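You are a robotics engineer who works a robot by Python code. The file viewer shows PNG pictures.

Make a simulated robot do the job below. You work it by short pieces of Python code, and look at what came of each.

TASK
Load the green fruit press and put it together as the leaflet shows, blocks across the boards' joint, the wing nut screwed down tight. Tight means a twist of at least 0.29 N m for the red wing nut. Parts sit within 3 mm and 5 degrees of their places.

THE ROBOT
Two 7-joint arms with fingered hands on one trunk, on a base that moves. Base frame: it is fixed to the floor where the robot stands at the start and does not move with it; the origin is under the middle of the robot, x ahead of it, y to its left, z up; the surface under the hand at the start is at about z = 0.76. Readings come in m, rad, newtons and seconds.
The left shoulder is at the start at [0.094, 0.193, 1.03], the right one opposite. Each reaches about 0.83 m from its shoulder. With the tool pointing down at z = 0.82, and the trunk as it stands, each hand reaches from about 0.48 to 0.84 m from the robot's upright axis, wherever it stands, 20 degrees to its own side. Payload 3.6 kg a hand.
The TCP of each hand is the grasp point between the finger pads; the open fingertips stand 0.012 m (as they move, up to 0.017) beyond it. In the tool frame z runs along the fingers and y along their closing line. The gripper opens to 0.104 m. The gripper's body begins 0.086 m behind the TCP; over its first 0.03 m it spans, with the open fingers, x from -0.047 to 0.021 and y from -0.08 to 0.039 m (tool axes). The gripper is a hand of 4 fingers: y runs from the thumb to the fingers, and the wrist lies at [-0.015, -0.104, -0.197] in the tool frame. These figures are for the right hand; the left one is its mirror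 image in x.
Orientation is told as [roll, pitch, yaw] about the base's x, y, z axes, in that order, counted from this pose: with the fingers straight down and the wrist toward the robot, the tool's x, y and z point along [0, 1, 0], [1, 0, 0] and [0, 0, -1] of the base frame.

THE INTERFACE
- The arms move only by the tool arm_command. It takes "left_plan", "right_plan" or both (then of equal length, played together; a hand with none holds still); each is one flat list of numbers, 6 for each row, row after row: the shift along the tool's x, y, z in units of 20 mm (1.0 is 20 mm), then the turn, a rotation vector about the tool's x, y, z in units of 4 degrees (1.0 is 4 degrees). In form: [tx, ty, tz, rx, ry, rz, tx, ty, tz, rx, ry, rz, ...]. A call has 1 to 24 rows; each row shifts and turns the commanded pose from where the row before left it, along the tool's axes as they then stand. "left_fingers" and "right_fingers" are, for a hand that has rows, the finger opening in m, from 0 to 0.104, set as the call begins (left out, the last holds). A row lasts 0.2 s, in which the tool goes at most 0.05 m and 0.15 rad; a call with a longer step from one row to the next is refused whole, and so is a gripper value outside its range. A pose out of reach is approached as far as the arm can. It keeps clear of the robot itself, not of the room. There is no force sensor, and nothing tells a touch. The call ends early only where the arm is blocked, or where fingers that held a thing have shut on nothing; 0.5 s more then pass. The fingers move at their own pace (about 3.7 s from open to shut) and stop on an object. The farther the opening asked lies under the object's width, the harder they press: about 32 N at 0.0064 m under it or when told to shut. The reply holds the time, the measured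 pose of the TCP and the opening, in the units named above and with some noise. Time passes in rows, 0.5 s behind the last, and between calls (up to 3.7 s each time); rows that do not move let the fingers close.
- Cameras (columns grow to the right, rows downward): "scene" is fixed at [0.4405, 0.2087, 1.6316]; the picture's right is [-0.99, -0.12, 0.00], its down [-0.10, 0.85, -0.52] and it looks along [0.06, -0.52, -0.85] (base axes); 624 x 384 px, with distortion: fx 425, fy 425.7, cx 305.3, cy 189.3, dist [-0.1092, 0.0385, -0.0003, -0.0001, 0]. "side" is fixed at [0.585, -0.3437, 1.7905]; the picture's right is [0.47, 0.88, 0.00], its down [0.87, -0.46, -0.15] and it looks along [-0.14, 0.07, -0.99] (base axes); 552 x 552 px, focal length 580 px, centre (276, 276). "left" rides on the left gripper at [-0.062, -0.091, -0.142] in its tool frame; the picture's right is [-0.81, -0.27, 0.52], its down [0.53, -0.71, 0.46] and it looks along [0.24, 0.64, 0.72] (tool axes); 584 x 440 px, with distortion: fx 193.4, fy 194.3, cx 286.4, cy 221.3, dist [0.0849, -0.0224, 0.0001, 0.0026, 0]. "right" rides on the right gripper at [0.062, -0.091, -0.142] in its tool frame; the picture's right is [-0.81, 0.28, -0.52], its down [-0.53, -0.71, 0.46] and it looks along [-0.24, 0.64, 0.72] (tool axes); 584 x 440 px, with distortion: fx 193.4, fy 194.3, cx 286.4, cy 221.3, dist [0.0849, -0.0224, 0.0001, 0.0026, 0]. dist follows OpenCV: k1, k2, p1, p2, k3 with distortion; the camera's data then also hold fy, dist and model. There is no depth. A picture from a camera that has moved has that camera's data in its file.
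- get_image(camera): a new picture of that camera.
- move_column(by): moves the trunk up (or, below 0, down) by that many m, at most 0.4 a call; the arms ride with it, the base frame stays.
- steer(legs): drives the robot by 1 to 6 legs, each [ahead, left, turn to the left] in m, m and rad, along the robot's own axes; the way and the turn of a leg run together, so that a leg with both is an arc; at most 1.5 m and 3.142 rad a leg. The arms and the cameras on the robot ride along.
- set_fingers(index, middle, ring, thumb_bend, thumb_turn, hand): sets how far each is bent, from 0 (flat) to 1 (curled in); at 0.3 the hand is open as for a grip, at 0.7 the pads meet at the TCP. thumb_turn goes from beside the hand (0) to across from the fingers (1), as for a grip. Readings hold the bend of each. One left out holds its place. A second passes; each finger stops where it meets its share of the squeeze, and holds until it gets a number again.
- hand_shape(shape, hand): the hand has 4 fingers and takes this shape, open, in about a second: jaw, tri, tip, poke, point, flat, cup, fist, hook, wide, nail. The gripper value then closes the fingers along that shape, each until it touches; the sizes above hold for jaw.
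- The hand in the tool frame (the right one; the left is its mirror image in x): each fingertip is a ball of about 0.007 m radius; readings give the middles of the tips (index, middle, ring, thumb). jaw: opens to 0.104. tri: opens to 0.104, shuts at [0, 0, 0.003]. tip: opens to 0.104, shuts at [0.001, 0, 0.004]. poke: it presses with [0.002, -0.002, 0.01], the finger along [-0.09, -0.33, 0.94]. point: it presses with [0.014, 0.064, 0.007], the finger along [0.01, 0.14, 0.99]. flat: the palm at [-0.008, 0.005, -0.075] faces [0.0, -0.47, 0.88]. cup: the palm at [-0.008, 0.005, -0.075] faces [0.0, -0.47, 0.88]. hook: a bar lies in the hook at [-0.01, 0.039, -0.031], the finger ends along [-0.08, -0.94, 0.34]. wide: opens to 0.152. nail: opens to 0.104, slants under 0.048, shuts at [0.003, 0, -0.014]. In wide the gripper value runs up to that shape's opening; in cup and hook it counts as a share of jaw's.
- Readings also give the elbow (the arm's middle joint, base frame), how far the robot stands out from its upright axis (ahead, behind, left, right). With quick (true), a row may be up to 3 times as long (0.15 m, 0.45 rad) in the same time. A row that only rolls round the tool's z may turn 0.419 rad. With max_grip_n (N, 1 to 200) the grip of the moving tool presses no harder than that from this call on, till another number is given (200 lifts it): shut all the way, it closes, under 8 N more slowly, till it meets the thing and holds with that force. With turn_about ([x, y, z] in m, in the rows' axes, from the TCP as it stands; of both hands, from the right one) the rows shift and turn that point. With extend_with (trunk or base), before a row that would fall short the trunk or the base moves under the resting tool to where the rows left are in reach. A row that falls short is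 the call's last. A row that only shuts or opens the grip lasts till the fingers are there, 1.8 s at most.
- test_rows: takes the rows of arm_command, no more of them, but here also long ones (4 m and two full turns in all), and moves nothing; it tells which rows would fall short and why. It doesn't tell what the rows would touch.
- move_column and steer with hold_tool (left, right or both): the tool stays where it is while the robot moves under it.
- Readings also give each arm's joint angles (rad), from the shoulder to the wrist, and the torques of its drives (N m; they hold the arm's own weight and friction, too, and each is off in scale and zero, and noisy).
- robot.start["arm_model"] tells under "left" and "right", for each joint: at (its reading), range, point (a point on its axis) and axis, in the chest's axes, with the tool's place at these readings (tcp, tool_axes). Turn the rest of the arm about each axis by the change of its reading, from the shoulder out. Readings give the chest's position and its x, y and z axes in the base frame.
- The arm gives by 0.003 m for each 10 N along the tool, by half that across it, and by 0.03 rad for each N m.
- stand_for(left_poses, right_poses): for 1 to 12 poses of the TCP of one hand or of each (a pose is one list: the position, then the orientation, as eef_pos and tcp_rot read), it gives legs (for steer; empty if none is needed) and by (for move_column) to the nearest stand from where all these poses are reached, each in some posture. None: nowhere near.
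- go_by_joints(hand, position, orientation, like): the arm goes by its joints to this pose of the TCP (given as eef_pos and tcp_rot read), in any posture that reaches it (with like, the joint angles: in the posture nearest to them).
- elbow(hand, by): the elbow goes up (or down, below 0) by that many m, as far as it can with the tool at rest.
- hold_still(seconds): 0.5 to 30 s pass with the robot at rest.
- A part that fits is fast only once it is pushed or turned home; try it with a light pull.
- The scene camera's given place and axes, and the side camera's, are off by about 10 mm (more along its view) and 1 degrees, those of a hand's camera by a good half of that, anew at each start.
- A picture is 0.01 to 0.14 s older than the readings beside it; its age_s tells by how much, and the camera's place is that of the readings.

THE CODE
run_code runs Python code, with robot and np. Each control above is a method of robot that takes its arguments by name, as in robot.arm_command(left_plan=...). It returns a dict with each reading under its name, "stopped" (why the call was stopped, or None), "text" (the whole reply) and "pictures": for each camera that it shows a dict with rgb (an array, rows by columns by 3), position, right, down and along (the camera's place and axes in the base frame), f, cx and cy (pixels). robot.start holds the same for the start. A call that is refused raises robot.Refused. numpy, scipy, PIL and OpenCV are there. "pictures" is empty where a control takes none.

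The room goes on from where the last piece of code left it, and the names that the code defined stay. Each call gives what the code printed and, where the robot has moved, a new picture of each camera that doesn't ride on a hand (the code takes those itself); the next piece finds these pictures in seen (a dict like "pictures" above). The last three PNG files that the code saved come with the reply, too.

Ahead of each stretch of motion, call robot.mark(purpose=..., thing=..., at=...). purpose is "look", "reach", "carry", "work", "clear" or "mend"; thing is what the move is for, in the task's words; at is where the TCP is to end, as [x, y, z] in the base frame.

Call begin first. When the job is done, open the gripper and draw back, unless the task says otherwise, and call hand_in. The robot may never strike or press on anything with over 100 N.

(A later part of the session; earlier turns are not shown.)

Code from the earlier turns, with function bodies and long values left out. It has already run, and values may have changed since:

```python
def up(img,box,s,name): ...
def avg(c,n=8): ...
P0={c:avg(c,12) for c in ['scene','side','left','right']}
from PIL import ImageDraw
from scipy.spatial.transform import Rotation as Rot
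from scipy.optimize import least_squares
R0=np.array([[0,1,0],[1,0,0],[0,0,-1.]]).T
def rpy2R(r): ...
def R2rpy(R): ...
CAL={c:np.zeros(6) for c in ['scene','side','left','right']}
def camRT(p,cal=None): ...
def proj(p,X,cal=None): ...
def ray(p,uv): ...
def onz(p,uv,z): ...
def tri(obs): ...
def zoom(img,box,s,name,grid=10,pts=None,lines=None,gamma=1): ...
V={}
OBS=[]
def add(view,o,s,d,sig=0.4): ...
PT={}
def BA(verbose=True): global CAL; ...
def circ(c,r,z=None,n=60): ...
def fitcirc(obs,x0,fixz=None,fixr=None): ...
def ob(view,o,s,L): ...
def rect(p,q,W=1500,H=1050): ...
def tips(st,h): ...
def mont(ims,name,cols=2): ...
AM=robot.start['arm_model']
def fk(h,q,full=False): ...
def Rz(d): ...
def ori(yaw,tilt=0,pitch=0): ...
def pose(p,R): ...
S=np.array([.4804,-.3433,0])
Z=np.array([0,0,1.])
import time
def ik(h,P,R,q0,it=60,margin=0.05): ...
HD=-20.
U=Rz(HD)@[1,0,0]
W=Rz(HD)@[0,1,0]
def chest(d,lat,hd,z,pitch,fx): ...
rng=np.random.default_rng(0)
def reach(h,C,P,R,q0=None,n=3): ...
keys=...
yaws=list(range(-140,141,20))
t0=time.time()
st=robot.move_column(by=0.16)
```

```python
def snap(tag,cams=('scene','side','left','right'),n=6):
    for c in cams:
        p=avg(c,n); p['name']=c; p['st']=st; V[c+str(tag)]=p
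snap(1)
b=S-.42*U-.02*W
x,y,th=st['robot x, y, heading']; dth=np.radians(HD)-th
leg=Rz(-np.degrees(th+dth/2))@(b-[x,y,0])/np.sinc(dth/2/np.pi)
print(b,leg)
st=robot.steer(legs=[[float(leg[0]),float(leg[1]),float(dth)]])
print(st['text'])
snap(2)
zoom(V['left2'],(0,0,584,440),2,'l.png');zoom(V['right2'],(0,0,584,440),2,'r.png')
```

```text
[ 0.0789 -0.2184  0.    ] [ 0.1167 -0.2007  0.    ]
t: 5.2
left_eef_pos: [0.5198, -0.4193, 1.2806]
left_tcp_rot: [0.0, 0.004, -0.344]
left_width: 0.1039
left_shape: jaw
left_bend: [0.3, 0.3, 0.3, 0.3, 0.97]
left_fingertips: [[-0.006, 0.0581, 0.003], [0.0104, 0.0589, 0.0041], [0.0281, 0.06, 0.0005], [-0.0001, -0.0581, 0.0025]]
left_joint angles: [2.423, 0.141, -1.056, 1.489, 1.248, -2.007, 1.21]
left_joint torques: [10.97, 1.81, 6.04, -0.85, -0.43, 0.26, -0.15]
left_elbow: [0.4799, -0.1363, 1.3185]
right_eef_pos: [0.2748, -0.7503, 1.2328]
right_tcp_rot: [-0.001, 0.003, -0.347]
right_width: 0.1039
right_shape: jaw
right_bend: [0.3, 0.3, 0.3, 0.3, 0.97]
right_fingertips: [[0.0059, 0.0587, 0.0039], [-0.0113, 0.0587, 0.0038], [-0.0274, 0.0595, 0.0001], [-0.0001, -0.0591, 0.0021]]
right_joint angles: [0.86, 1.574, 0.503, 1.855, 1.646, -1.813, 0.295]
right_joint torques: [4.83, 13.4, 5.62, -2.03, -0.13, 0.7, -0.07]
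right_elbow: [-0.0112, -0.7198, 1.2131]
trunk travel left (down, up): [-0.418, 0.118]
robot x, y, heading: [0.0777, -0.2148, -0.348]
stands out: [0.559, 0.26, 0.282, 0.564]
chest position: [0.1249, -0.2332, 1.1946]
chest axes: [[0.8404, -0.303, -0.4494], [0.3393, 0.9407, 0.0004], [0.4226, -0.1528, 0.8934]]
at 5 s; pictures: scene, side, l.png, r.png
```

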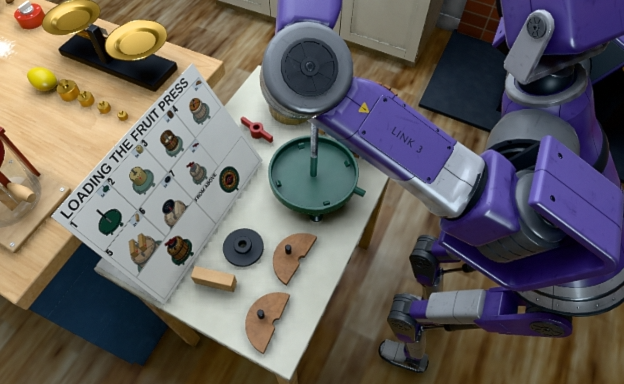

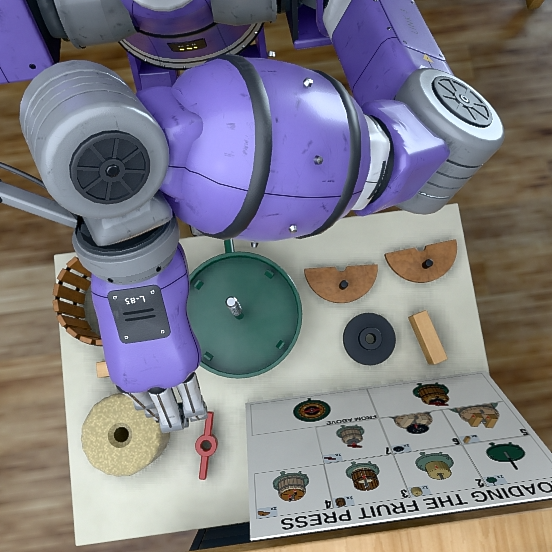

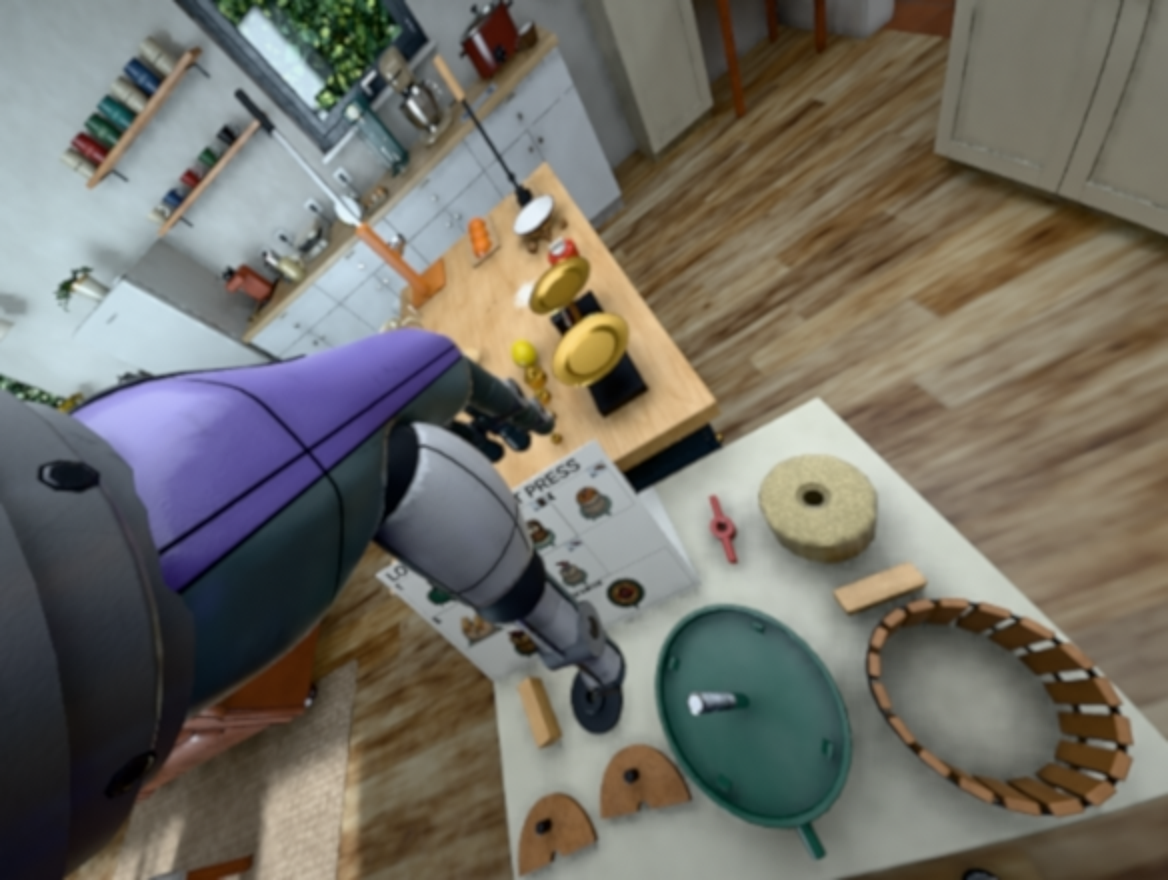

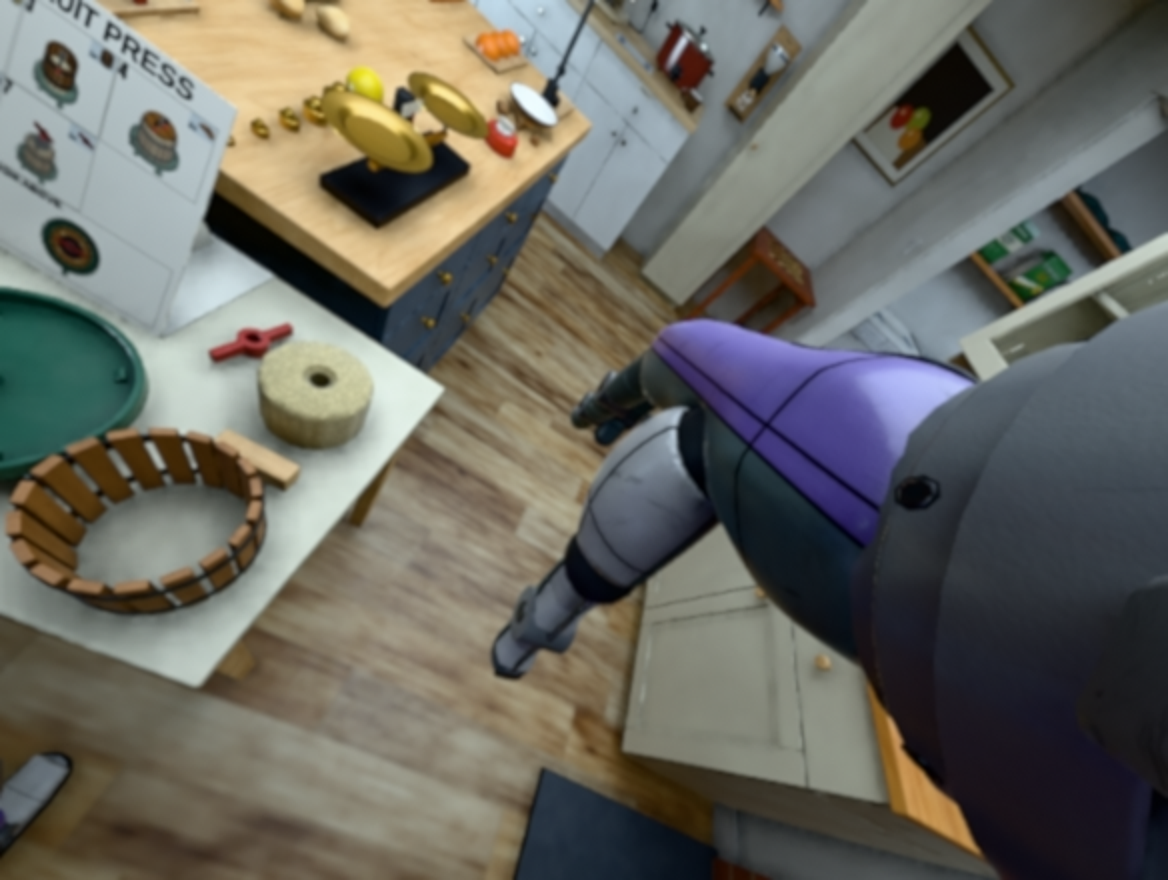

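```python
from scipy.spatial.transform import Slerp
from scipy.ndimage import gaussian_filter1d
r=robot.get_image(camera='right'); print(r.keys())
print([robot.get_image(camera='right')['pictures']['right']['position'] for i in range(3)])
def meas(h): return np.array(st[h+'_eef_pos']),rpy2R(st[h+'_tcp_rot'])
CMD={h:meas(h) for h in['left','right']}
def path(start,wps,v=.035,w=.11,n=None,blend=.03,ease=True):
    Ps=np.array([start[0]]+[x[0] for x in wps],float);Rs=Rot.from_matrix([start[1]]+[x[1] for x in wps])
    L=np.array([max(np.linalg.norm(Ps[i+1]-Ps[i])/(wps[i][2] if len(wps[i])>2 else v),(Rs[i].inv()*Rs[i+1]).magnitude()/w,1e-3) for i in range(len(wps))])
    T=np.r_[0,np.cumsum(L)]; m=600; s=np.linspace(0,T[-1],m)
    Pp=np.c_[[np.interp(s,T,Ps[:,k]) for k in range(3)]].T; Q=Slerp(T,Rs)(np.clip(s,0,T[-1])).as_quat()
    for i in range(1,m):
        if Q[i]@Q[i-1]<0: Q[i]*=-1
    A=np.c_[Pp,Q]
    if len(wps)>1 and blend>0:
        sg=min(blend/v*.6/T[-1]*m,m/8); E=np.r_[2*A[0]-A[:0:-1],A,2*A[-1]-A[-2::-1]]
        A=gaussian_filter1d(E,sg,axis=0)[m-1:2*m-1]
    if n is None: n=max(2,int(np.ceil(T[-1]+(1.4 if ease else 0))))
    wt=np.ones(n)
    if ease and n>=4: wt[0]=.55;wt[-1]=.35;wt[-2]=.75
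    u=np.cumsum(wt)/wt.sum()
    B=np.c_[[np.interp(u,np.linspace(0,1,m),A[:,k]) for k in range(7)]].T
    return [(b[:3],Rot.from_quat(b[3:]).as_matrix()) for b in B]
def rows(start,ps):
    out=[];p,R=start
    for p2,R2 in ps:
        out+=list(R.T@(p2-p)/.02)+list(Rot.from_matrix(R.T@R2).as_rotvec(degrees=True)/4); p,R=p2,R2
    return [float(x) for x in out]
def mk(left=None,right=None,**k):
    D={h:w for h,w in(('left',left),('right',right)) if w is not None}
    n=k.pop('n',None) or max(len(path(CMD[h],D[h],**k)) for h in D)
    return {h:path(CMD[h],D[h],n=n,**k) for h in D}
def test(pl):
    r=robot.test_rows(**{h+'_plan':rows(CMD[h],pl[h]) for h in pl}); print(len(list(pl.values())[0]),'rows:',r['text']); return r
def show(h):
    p,R=meas(h); print(h,'pos',p,'err mm',((p-CMD[h][0])*1e3).round(1),'rot err deg',Rot.from_matrix(R@CMD[h][1].T).as_rotvec(degrees=True).round(2),'w',st[h+'_width'],'bend',st[h+'_bend'])
    print('   tips',st[h+'_fingertips']); print('   q',st[h+'_joint angles'],'tau',st[h+'_joint torques'],'elbow',st[h+'_elbow'])
LOG=[]
def run(pl,quiet=False,**kw):
    global st
    n=len(list(pl.values())[0])
    for i in range(0,n,24):
        st=robot.arm_command(**{h+'_plan':rows(CMD[h],pl[h][i:i+24]) for h in pl},**kw)
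        for h in pl: CMD[h]=pl[h][i:i+24][-1]
        LOG.append(({k:v for k,v in st.items() if k!='pictures'},dict(CMD)))
        if st['stopped']: print('STOPPED',st['stopped']); print(st['text']); break
    if not quiet:
        print('t',st['t'],'chest',st['chest position'])
        for h in pl: show(h)
    return st
st=robot.hand_shape(shape='wide',hand='right'); show('right')
```

```text
dict_keys(['stopped', 'text', 'taken', 'pictures'])
[array([ 0.2104, -0.6607,  1.3782]), array([ 0.2104, -0.6607,  1.3782]), array([ 0.2104, -0.6607,  1.3782])]
right pos [ 0.2749 -0.7501  1.2331] err mm [0.1 0.2 0.3] rot err deg [0. 0. 0.] w 0.151 bend [0.14, 0.17, 0.14, 0.0, 1.0]
   tips [[0.0063, 0.0819, -0.0135], [-0.0105, 0.0816, -0.0123], [-0.0272, 0.0822, -0.0153], [-0.0012, -0.0826, -0.0141]]
   q [0.86, 1.574, 0.503, 1.855, 1.646, -1.813, 0.293] tau [5.91, 13.01, 6.0, -1.73, -0.19, 0.73, -0.02] elbow [-0.0104, -0.7201, 1.2114]
at 6 s; pictures: scene, side
```

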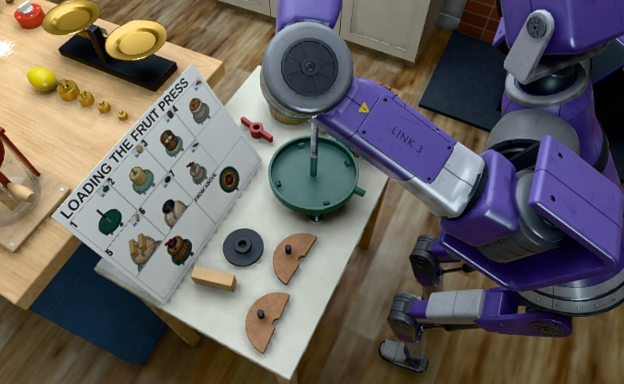

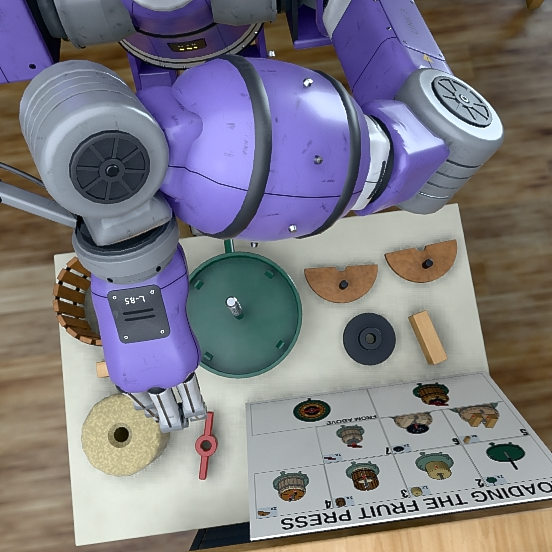

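```python
Rp=ori(HD+10,33)
pp=PT['pulp'].copy(); pp[2]=0
pre=pp+.93*Z-Rp@[-.006,0,-.005]
pl=mk(left=[(S+.2*W-.07*U+1.18*Z,ori(HD-30)),(S+.26*W-.10*U+1.0*Z,ori(HD-50))],right=[(pre+[-.05,-.03,.10],ori(HD+8,27)),(pre,Rp)])
r=test(pl); print(r.keys())
def chestC(): return np.array(st['chest position']),np.array(st['chest axes']).T
def sim(h,ps,q=None,pr=True):
    C=chestC(); q=st[h+'_joint angles'] if q is None else q
    for p,R in ps:
        q,e=ik(h,C[1].T@(p-C[0]),C[1].T@R,q,margin=0.0)
    pts=fk(h,q,True)[2]@C[1].T+C[0]
    if pr: print(h,q.round(2),round(e,4),'elbow',pts[3],'wrist',pts[5])
    return q
sim('left',pl['left']);q=sim('right',pl['right'])
for p in [pre-.09*Z,pre+.18*Z,S+1.11*Z,S+.89*Z]: q=sim('right',[(p,Rp)],q)
```

```text
16 rows: every row is in reach
left fingertips at the last pose, as now bent (base frame): [[0.49, -0.121, 0.997], [0.506, -0.116, 0.996], [0.522, -0.111, 1.001], [0.455, -0.009, 0.998]]
right fingertips at the last pose, as now bent (base frame): [[0.644, -0.599, 0.945], [0.642, -0.612, 0.934], [0.639, -0.627, 0.928], [0.481, -0.577, 0.941]]
dict_keys(['stopped', 'text', 'every row is in reach', 'left fingertips at the last pose, as now bent (base frame)', 'right fingertips at the last pose, as now bent (base frame)', 'pictures'])
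left [ 1.39  1.91 -1.    2.43  1.93 -0.78 -0.43] 0.0004 elbow [0.2573 0.245  1.2482] wrist [0.4534 0.0381 1.1974]
right [-0.85  2.2   0.87  1.61  2.29 -0.3   0.12] 0.0 elbow [ 0.1839 -0.7128  1.2184] wrist [ 0.4396 -0.682   1.0863]
right [-1.15  2.25  1.    1.46  2.48 -0.22 -0.19] 0.0003 elbow [ 0.2018 -0.7062  1.1598] wrist [ 0.4396 -0.6817  0.9966]
right [-0.37  2.22  0.78  1.63  2.37 -0.61  0.29] 0.0004 elbow [ 0.1531 -0.6987  1.3072] wrist [ 0.4391 -0.682   1.2662]
right [-0.09  2.55  0.77  2.32  1.21 -0.38  2.03] 0.0 elbow [ 0.175  -0.6224  1.4039] wrist [ 0.3567 -0.4433  1.2673]
right [-1.03  2.46  0.95  2.25  0.25 -0.72  2.3 ] 0.0 elbow [ 0.2577 -0.6759  1.1882] wrist [ 0.3567 -0.4433  1.0472]
at 6 s; pictures: scene, side
```

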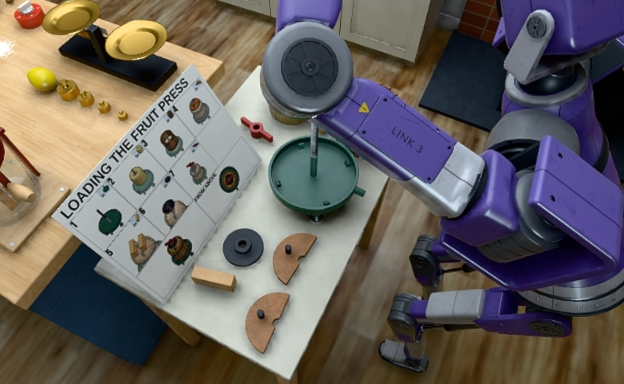

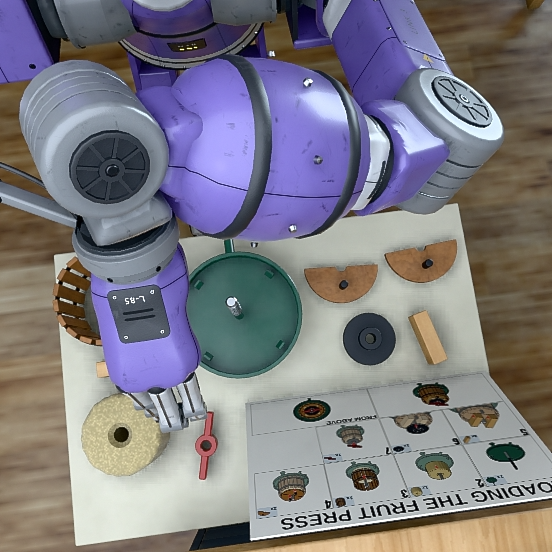

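```python
robot.mark(purpose='reach',thing='fruit pulp',at=[float(x) for x in pre])
run(pl)
snap(3)
zoom(V['left3'],(0,0,584,440),2,'l.png');zoom(V['right3'],(0,0,584,440),2,'r.png')
```

```text
t 9.8 chest [0.1246, -0.2328, 1.1945]
left pos [ 0.475  -0.0636  1.0013] err mm [-0.4  1.2  1.3] rot err deg [ 0.17 -0.12  0.1 ] w 0.1039 bend [0.3, 0.3, 0.3, 0.3, 0.97]
   tips [[-0.006, 0.0581, 0.003], [0.0104, 0.0589, 0.0041], [0.0281, 0.06, 0.0005], [-0.0001, -0.0581, 0.0025]]
   q [1.918, 1.852, -1.424, 2.431, 1.829, -0.955, -0.36] tau [1.58, 1.69, 6.26, -0.05, 0.29, 0.63, -0.17] elbow [0.2574, 0.2501, 1.199]
right pos [ 0.5641 -0.5831  0.9288] err mm [ 0.8 -1.1 -0.3] rot err deg [ 0.1  -0.13 -0.08] w 0.1514 bend [0.14, 0.16, 0.13, 0.0, 1.0]
   tips [[0.0062, 0.0828, -0.014], [-0.0103, 0.0836, -0.0124], [-0.0276, 0.0836, -0.0174], [-0.0006, -0.0835, -0.0152]]
   q [-0.857, 2.204, 0.878, 1.604, 2.299, -0.3, 0.119] tau [14.75, 2.51, 7.67, -1.79, 0.08, 0.83, -0.05] elbow [0.1847, -0.7113, 1.2215]
at 10 s; pictures: scene, side, l.png, r.png
```

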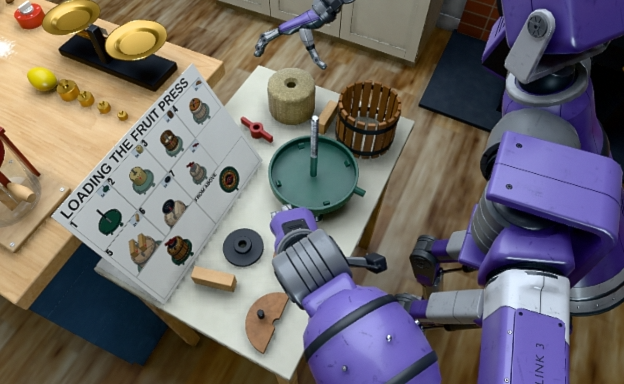

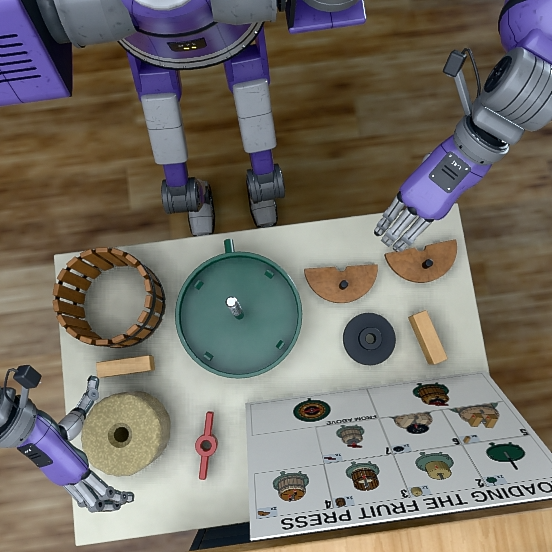

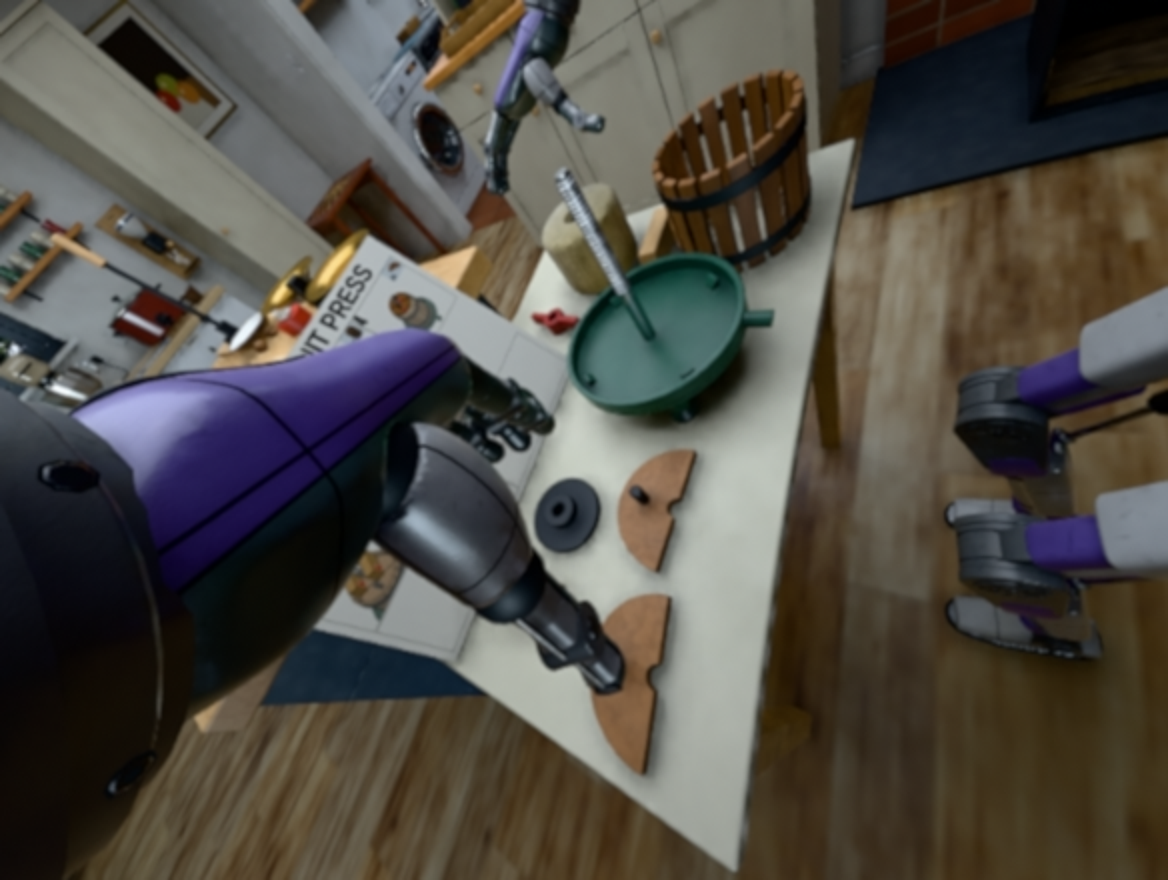

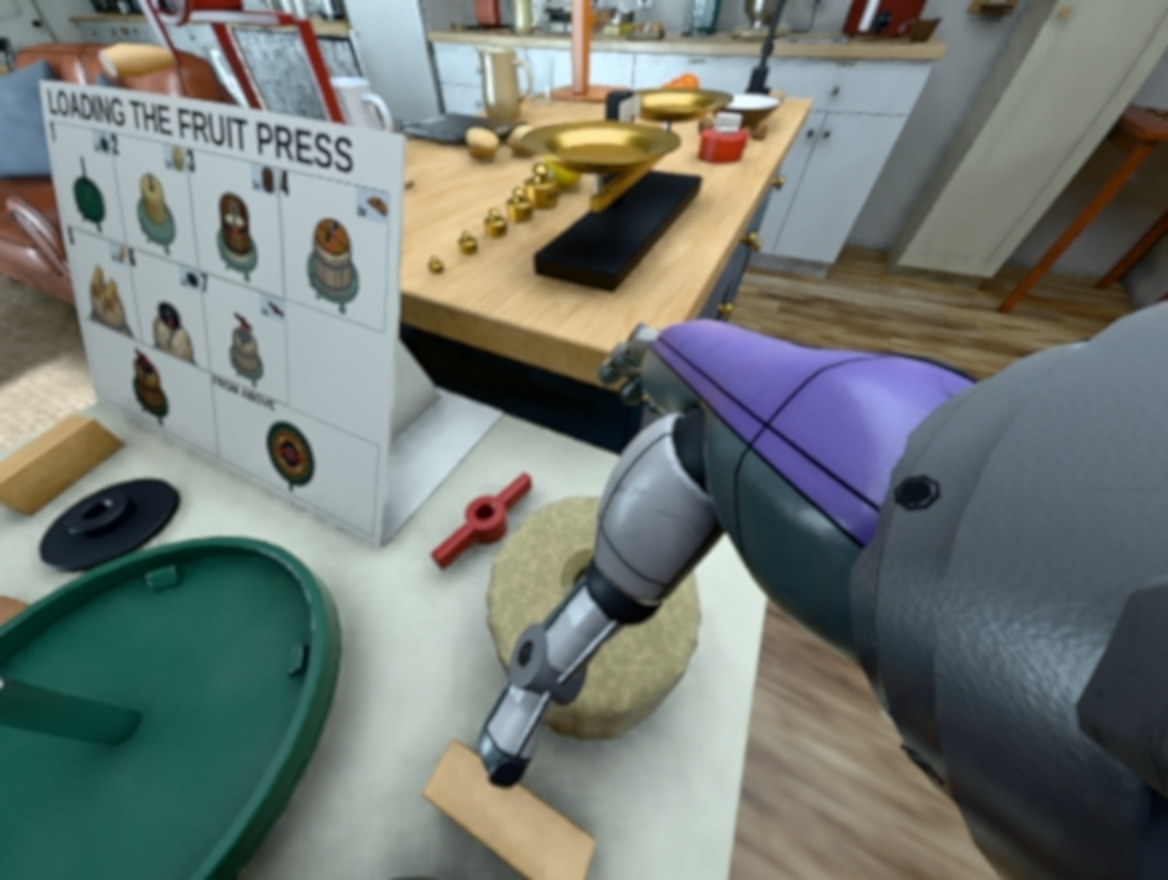

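```python
MON={}
def patches(items,name,half=10,s=10,cols=6):
    ims=[];info=[]
    for v,n,*r in items:
        uv=r[0] if r else proj(V[v],PT[n])[0]
        o=np.round(uv).astype(int)-half
        im=zoom(V[v],(o[0],o[1],o[0]+2*half,o[1]+2*half),s,None,gamma=.8)
        ImageDraw.Draw(im).text((2,2),v+' '+n,fill=(255,255,0),stroke_width=1,stroke_fill=(0,0,0))
        ImageDraw.Draw(im).rectangle([0,0,im.width,im.height],outline=(255,255,255))
        ims.append(im);info.append((v,n,o))
    mont(ims,name,cols); MON[name]=(info,2*half*s,s,cols)
def picks(name,L,sig=.5,addobs=True):
    info,w,s,cols=MON[name]; out=[]
    for x,y in L:
        k=int(y//w)*cols+int(x//w); v,n,o=info[k]; uv=o+np.array([x%w,y%w])/s
        if addobs: OBS.append((v,n,uv,sig))
        out.append((v,n,uv))
    return out
PT['lfTR']=np.array([.7548,-.4595,1.0241]);PT['lfTL']=np.array([.9027,-.0703,1.0269]);PT['R3']=onz(V['side0'],np.array([40,220])+np.array([497,677])/4.5,.802)
print(PT['R3'],PT['R2'])
patches([('right3',n) for n in['nut','R2','R3','R4','lf','lfTR','lfTL','pl','L4']]+[('left3',n) for n in['sp','A1','A2','B1','B2','Ak','pl','tNL','tNR','lfTR']]+[('left2',n) for n in ['sp','nut','pulp','tFR','lfTR','lfTL','A1','Ak','Bk','R4','lf']],'a.png')
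patches([('right2',n) for n in['nut','pulp','tNR','tFR','lfTR','lf','R4']]+[('scene0',n) for n in['lfTR','lfTL','R2','R3']]+[('side0',n) for n in['lfTR','R3','tFR']]+[('left0',n) for n in['lfTL']]+[('right0','lfTR')],'b.png')
mont([zoom(V['scene3'],(240,0,360,130),6,None),zoom(V['side3'],(0,355,180,525),4.5,None)],'c.png')
```

```text
[ 0.4907 -0.5155  0.802 ] [ 0.4672 -0.5063  0.8026]
at 10 s; pictures: a.png, b.png, c.png
```

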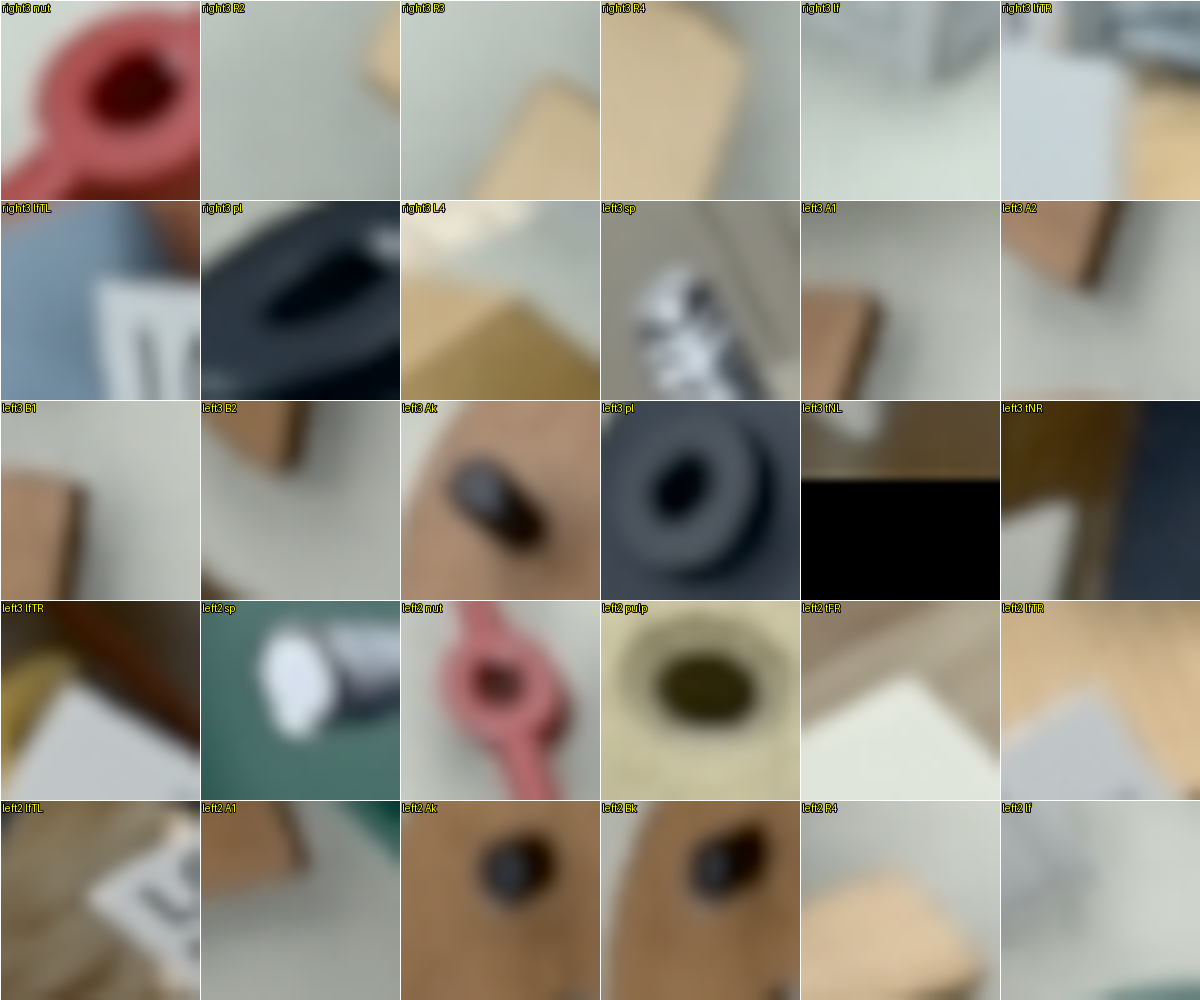

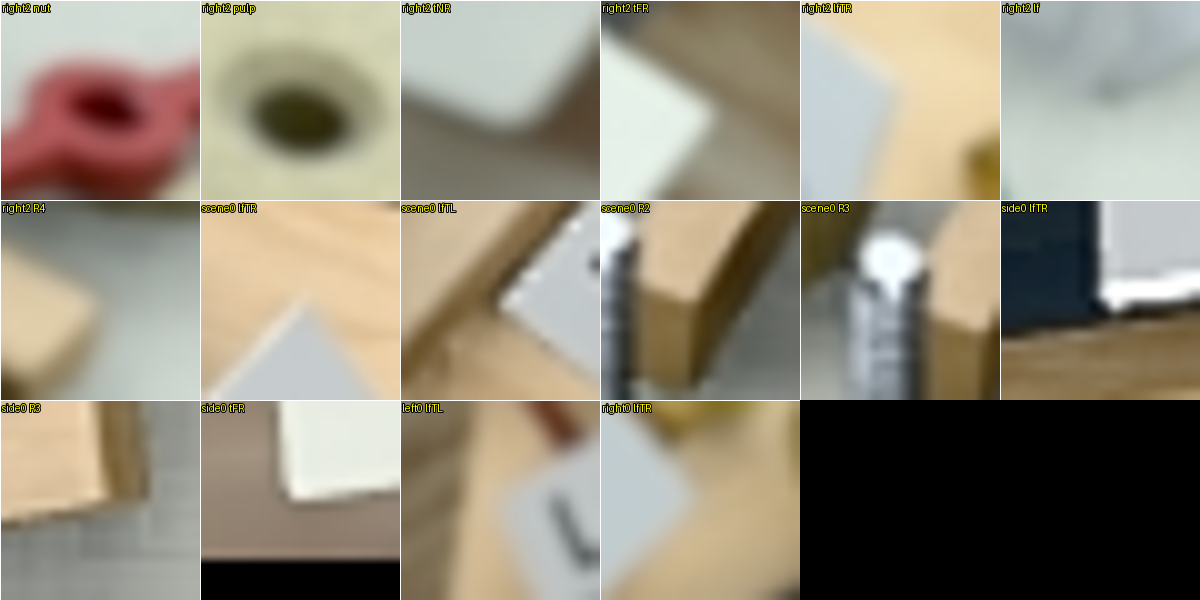

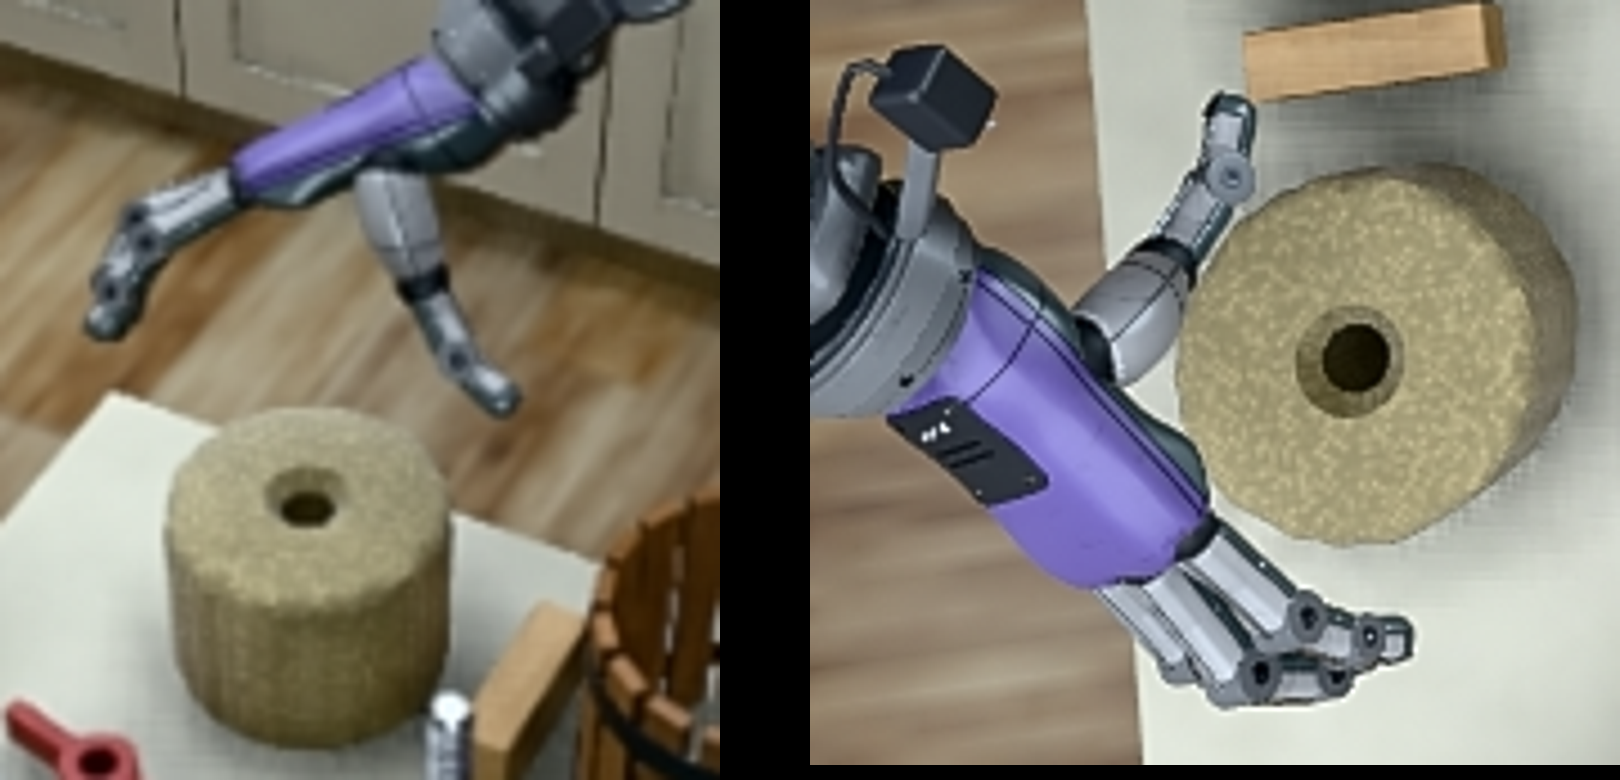

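```python
picks('a.png',[(134,90),(361,72),(547,73),(747,62),(1128,66),(96,281),(322,287),(519,297),(872,293),(1078,291),(73,482),(281,472),(479,487),(680,488),(1075,499),(72,678),(297,680),(496,683),(703,678),(910,673),(1098,680),(86,895),(294,868),(508,875),(710,875),(902,867)],.6)
picks('a.png',[(663,288),(872,446)],.9)
picks('b.png',[(103,107),(302,106),(519,134),(717,107),(900,91),(101,298),(307,296),(500,304),(1103,306),(106,499),(498,502),(698,495)],.6)
for c in P0: V[c+'0']['st']=robot.start
def hp(v,h): s=V[v]['st']; return np.array(s[h+'_eef_pos']),rpy2R(s[h+'_tcp_rot'])
HN={'L:':'left','R:':'right'}
def world(v,n,X):
    if n[:2] in HN: p,R=hp(v,HN[n[:2]]); return p+R@X
    return X
PRI={}
ODO=np.zeros(3)
def BA(verbose=True):
    global ODO
    names=sorted({o[1] for o in OBS}); names=[n for n in names if sum(o[1]==n for o in OBS)>1 or n in PRI]
    cams=list(CAL)
    X0=[PT[n] if n in PT else PRI[n][0] if n in PRI else tri([(V[o[0]],o[2]) for o in OBS if o[1]==n]) for n in names]
    byv={}
    for o in OBS:
        if o[1] in names: byv.setdefault(o[0],[]).append(o)
    hv=[v for v in byv if V[v]['name'] in('left','right')]
    HP={(v,k):hp(v,h) for v in byv for k,h in HN.items()}
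    n0=27+6*len(hv); idx={n:i for i,n in enumerate(names)}
    def res(x,det=False):
        cal={c:x[6*i:6*i+6] for i,c in enumerate(cams)}; X=x[n0:].reshape(-1,3); r=[]; od=x[24:27]; Ro=Rz(np.degrees(od[2])); to=np.r_[od[:2],0]
        for v,L in byv.items():
            old=v[len(V[v]['name']):] in('0','1'); XX=[]; hc=v in hv
            if hc: d=x[27+6*hv.index(v):][:6]; c0=V[v]['position']
            for o in L:
                Y=X[idx[o[1]]]; k=o[1][:2]
                if k in HN:
                    Y=HP[v,k][0]+HP[v,k][1]@Y
                    if old and not hc: Y=Ro@Y+to
                elif hc:
                    if old: Y=Ro.T@(Y-to)
                XX.append(Y)
            XX=np.array(XX)
            if hc:
                m=np.array([HN.get(o[1][:2])!=V[v]['name'] for o in L])[:,None]; XX=XX+m*(d[:3]+np.cross(d[3:],XX-c0))
            e=proj(V[v],XX,cal[V[v]['name']])-np.array([o[2] for o in L])
            if det: print(v,'rms',np.sqrt((e**2).mean()).round(2),[(o[1],ee.round(1)) for o,ee in zip(L,e) if np.linalg.norm(ee)>2*o[3]],(d*1e3).round(1) if hc else '')
            r.append((e/np.array([o[3] for o in L])[:,None]).ravel())
            if hc: r.append(d/np.array([.0004]*3+[.0012]*3))
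        for c in cams:
            k=1 if c in('scene','side') else .55
            r.append(cal[c]/(k*np.array([.007,.007,.012,.012,.012,.012])))
        r.append(od/np.array([.003,.003,.004]))
        for n,(m,sg) in PRI.items():
            if n in idx: r.append((X[idx[n]]-m)/sg)
        zs=np.array([X[idx[n],2] for n in ['tNL','tNR','tFR','L1b','L2b']]); r.append((zs-zs.mean())/.001)
        return np.concatenate(r)
    s=least_squares(res,np.r_[np.concatenate([CAL[c] for c in cams]),ODO,np.zeros(6*len(hv)),np.ravel(X0)],loss='soft_l1',f_scale=2,x_scale=0.01,max_nfev=12)
    for i,c in enumerate(cams): CAL[c]=s.x[6*i:6*i+6]
    ODO=s.x[24:27]
    for n,X in zip(names,s.x[n0:].reshape(-1,3)): PT[n]=X
    if verbose:
        res(s.x,True); print(CAL,ODO)
        sd=np.sqrt(np.diag(np.linalg.pinv(s.jac.T@s.jac)))[n0:].reshape(-1,3)
        for n,e in zip(names,sd): print(n,PT[n],e)
BA()
T=np.r_[tips(st,'left'),tips(st,'right')]
mont([zoom(V['side0'],(470,80,530,150),6,None),zoom(V['side2'],(108,280,178,350),6,None),zoom(V['side3'],(420,140,480,210),6,None),zoom(V['side0'],(45,185,105,255),6,None),zoom(V['side1'],(0,130,60,200),6,None),zoom(V['side3'],(5,420,65,490),6,None),zoom(V['scene0'],(275,160,335,230),6,None),zoom(V['scene1'],(270,55,330,125),6,None)],'a.png',3)
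mont([zoom(V['scene3'],(240,0,360,100),5,None,pts=proj(V['scene3'],T)),zoom(V['side3'],(40,365,180,525),4,None,pts=proj(V['side3'],T)),zoom(V['side3'],(360,180,440,260),7,None,pts=proj(V['side3'],T)),zoom(V['left3'],(230,10,330,110),6,None,pts=proj(V['left3'],T))],'b.png')
```

```text
side0 rms 0.17 [] 
scene0 rms 0.17 [] 
right0 rms 0.33 [] [ 0.2  0.1 -0.2  0.3 -0.7 -0.3]
left0 rms 0.29 [] [-0.2 -0.  -0.2  0.1  1.9 -0.3]
right3 rms 0.12 [] [ 0.1 -0.1  0.  -0.  -0.  -0.4]
left3 rms 0.32 [] [ 0.3 -0.   0.1 -0.4 -1.4  0.7]
left2 rms 0.37 [] [ 0.  -0.3  0.1 -1.6 -0.5 -0.4]
right2 rms 0.76 [('tNR', array([-0.3, -2.4]))] [-0.2  0.1  0.1  0.4  1.1  1. ]
{'scene': array([-0.0031,  0.0017, -0.0057,  0.0129,  0.008 ,  0.0139]), 'side': array([ 0.004 , -0.0038,  0.01  , -0.0004,  0.0085,  0.0114]), 'left': array([ 0.0016,  0.0009,  0.0007, -0.0085,  0.0023, -0.0023]), 'right': array([-0.0002,  0.0011, -0.0034, -0.0039,  0.0094,  0.0025])} [ 0.002  -0.0025  0.001 ]
A1 [ 0.461  -0.2065  0.7738] [0.0017 0.0013 0.0027]
A2 [ 0.5152 -0.0891  0.7735] [0.0016 0.0013 0.0027]
Ak [ 0.5188 -0.1625  0.7996] [0.0016 0.0013 0.0027]
B1 [ 0.5054 -0.0672  0.7723] [0.0016 0.0013 0.0027]
B2 [0.5424 0.0557 0.7745] [0.0016 0.0014 0.0027]
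Bk [ 0.5562 -0.0157  0.8004] [0.0015 0.0014 0.0027]
L1 [ 0.621  -0.0871  0.8024] [0.0015 0.0013 0.0028]
L1b [ 0.6223 -0.0868  0.7638] [0.0015 0.0013 0.0028]
L2 [ 0.6245 -0.0629  0.8013] [0.0015 0.0013 0.0028]
L2b [ 0.6249 -0.0636  0.7629] [0.0017 0.0015 0.0029]
L3 [ 0.7116 -0.0735  0.8032] [0.0014 0.0013 0.0028]
L4 [ 0.7089 -0.0978  0.8021] [0.0014 0.0013 0.0027]
R2 [ 0.4677 -0.5094  0.802 ] [0.0019 0.0017 0.0028]
R3 [ 0.4908 -0.5183  0.8007] [0.002  0.0018 0.0037]
R4 [ 0.459  -0.601   0.8011] [0.0021 0.0019 0.003 ]
g1 [ 0.4049 -0.3809  0.818 ] [0.0019 0.0016 0.0036]
g2 [ 0.4453 -0.2684  0.8222] [0.0017 0.0014 0.0031]
g3 [ 0.5576 -0.309   0.8239] [0.0016 0.0014 0.0031]
g4 [ 0.5177 -0.4215  0.8235] [0.0018 0.0016 0.0029]
lf [ 0.615  -0.407   0.7685] [0.0017 0.0016 0.0033]
lfTL [ 0.9039 -0.0717  1.0278] [0.0017 0.0016 0.0024]
lfTR [ 0.7546 -0.4623  1.0271] [0.0016 0.0016 0.0023]
nut [ 0.6434 -0.4951  0.7914] [0.0018 0.0016 0.0028]
pl [ 0.621  -0.1664  0.7858] [0.0015 0.0013 0.0027]
pulp [ 0.5622 -0.5928  0.8623] [0.0019 0.0019 0.003 ]
sp [ 0.4809 -0.3453  1.0108] [0.0016 0.0014 0.0022]
tFR [ 0.6848 -0.7621  0.7628] [0.0024 0.0025 0.0029]
tNL [0.4857 0.0987 0.7626] [0.0017 0.0016 0.0028]
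tNR [ 0.2236 -0.5854  0.7624] [0.0026 0.0022 0.0028]
at 10 s; pictures: a.png, b.png
```

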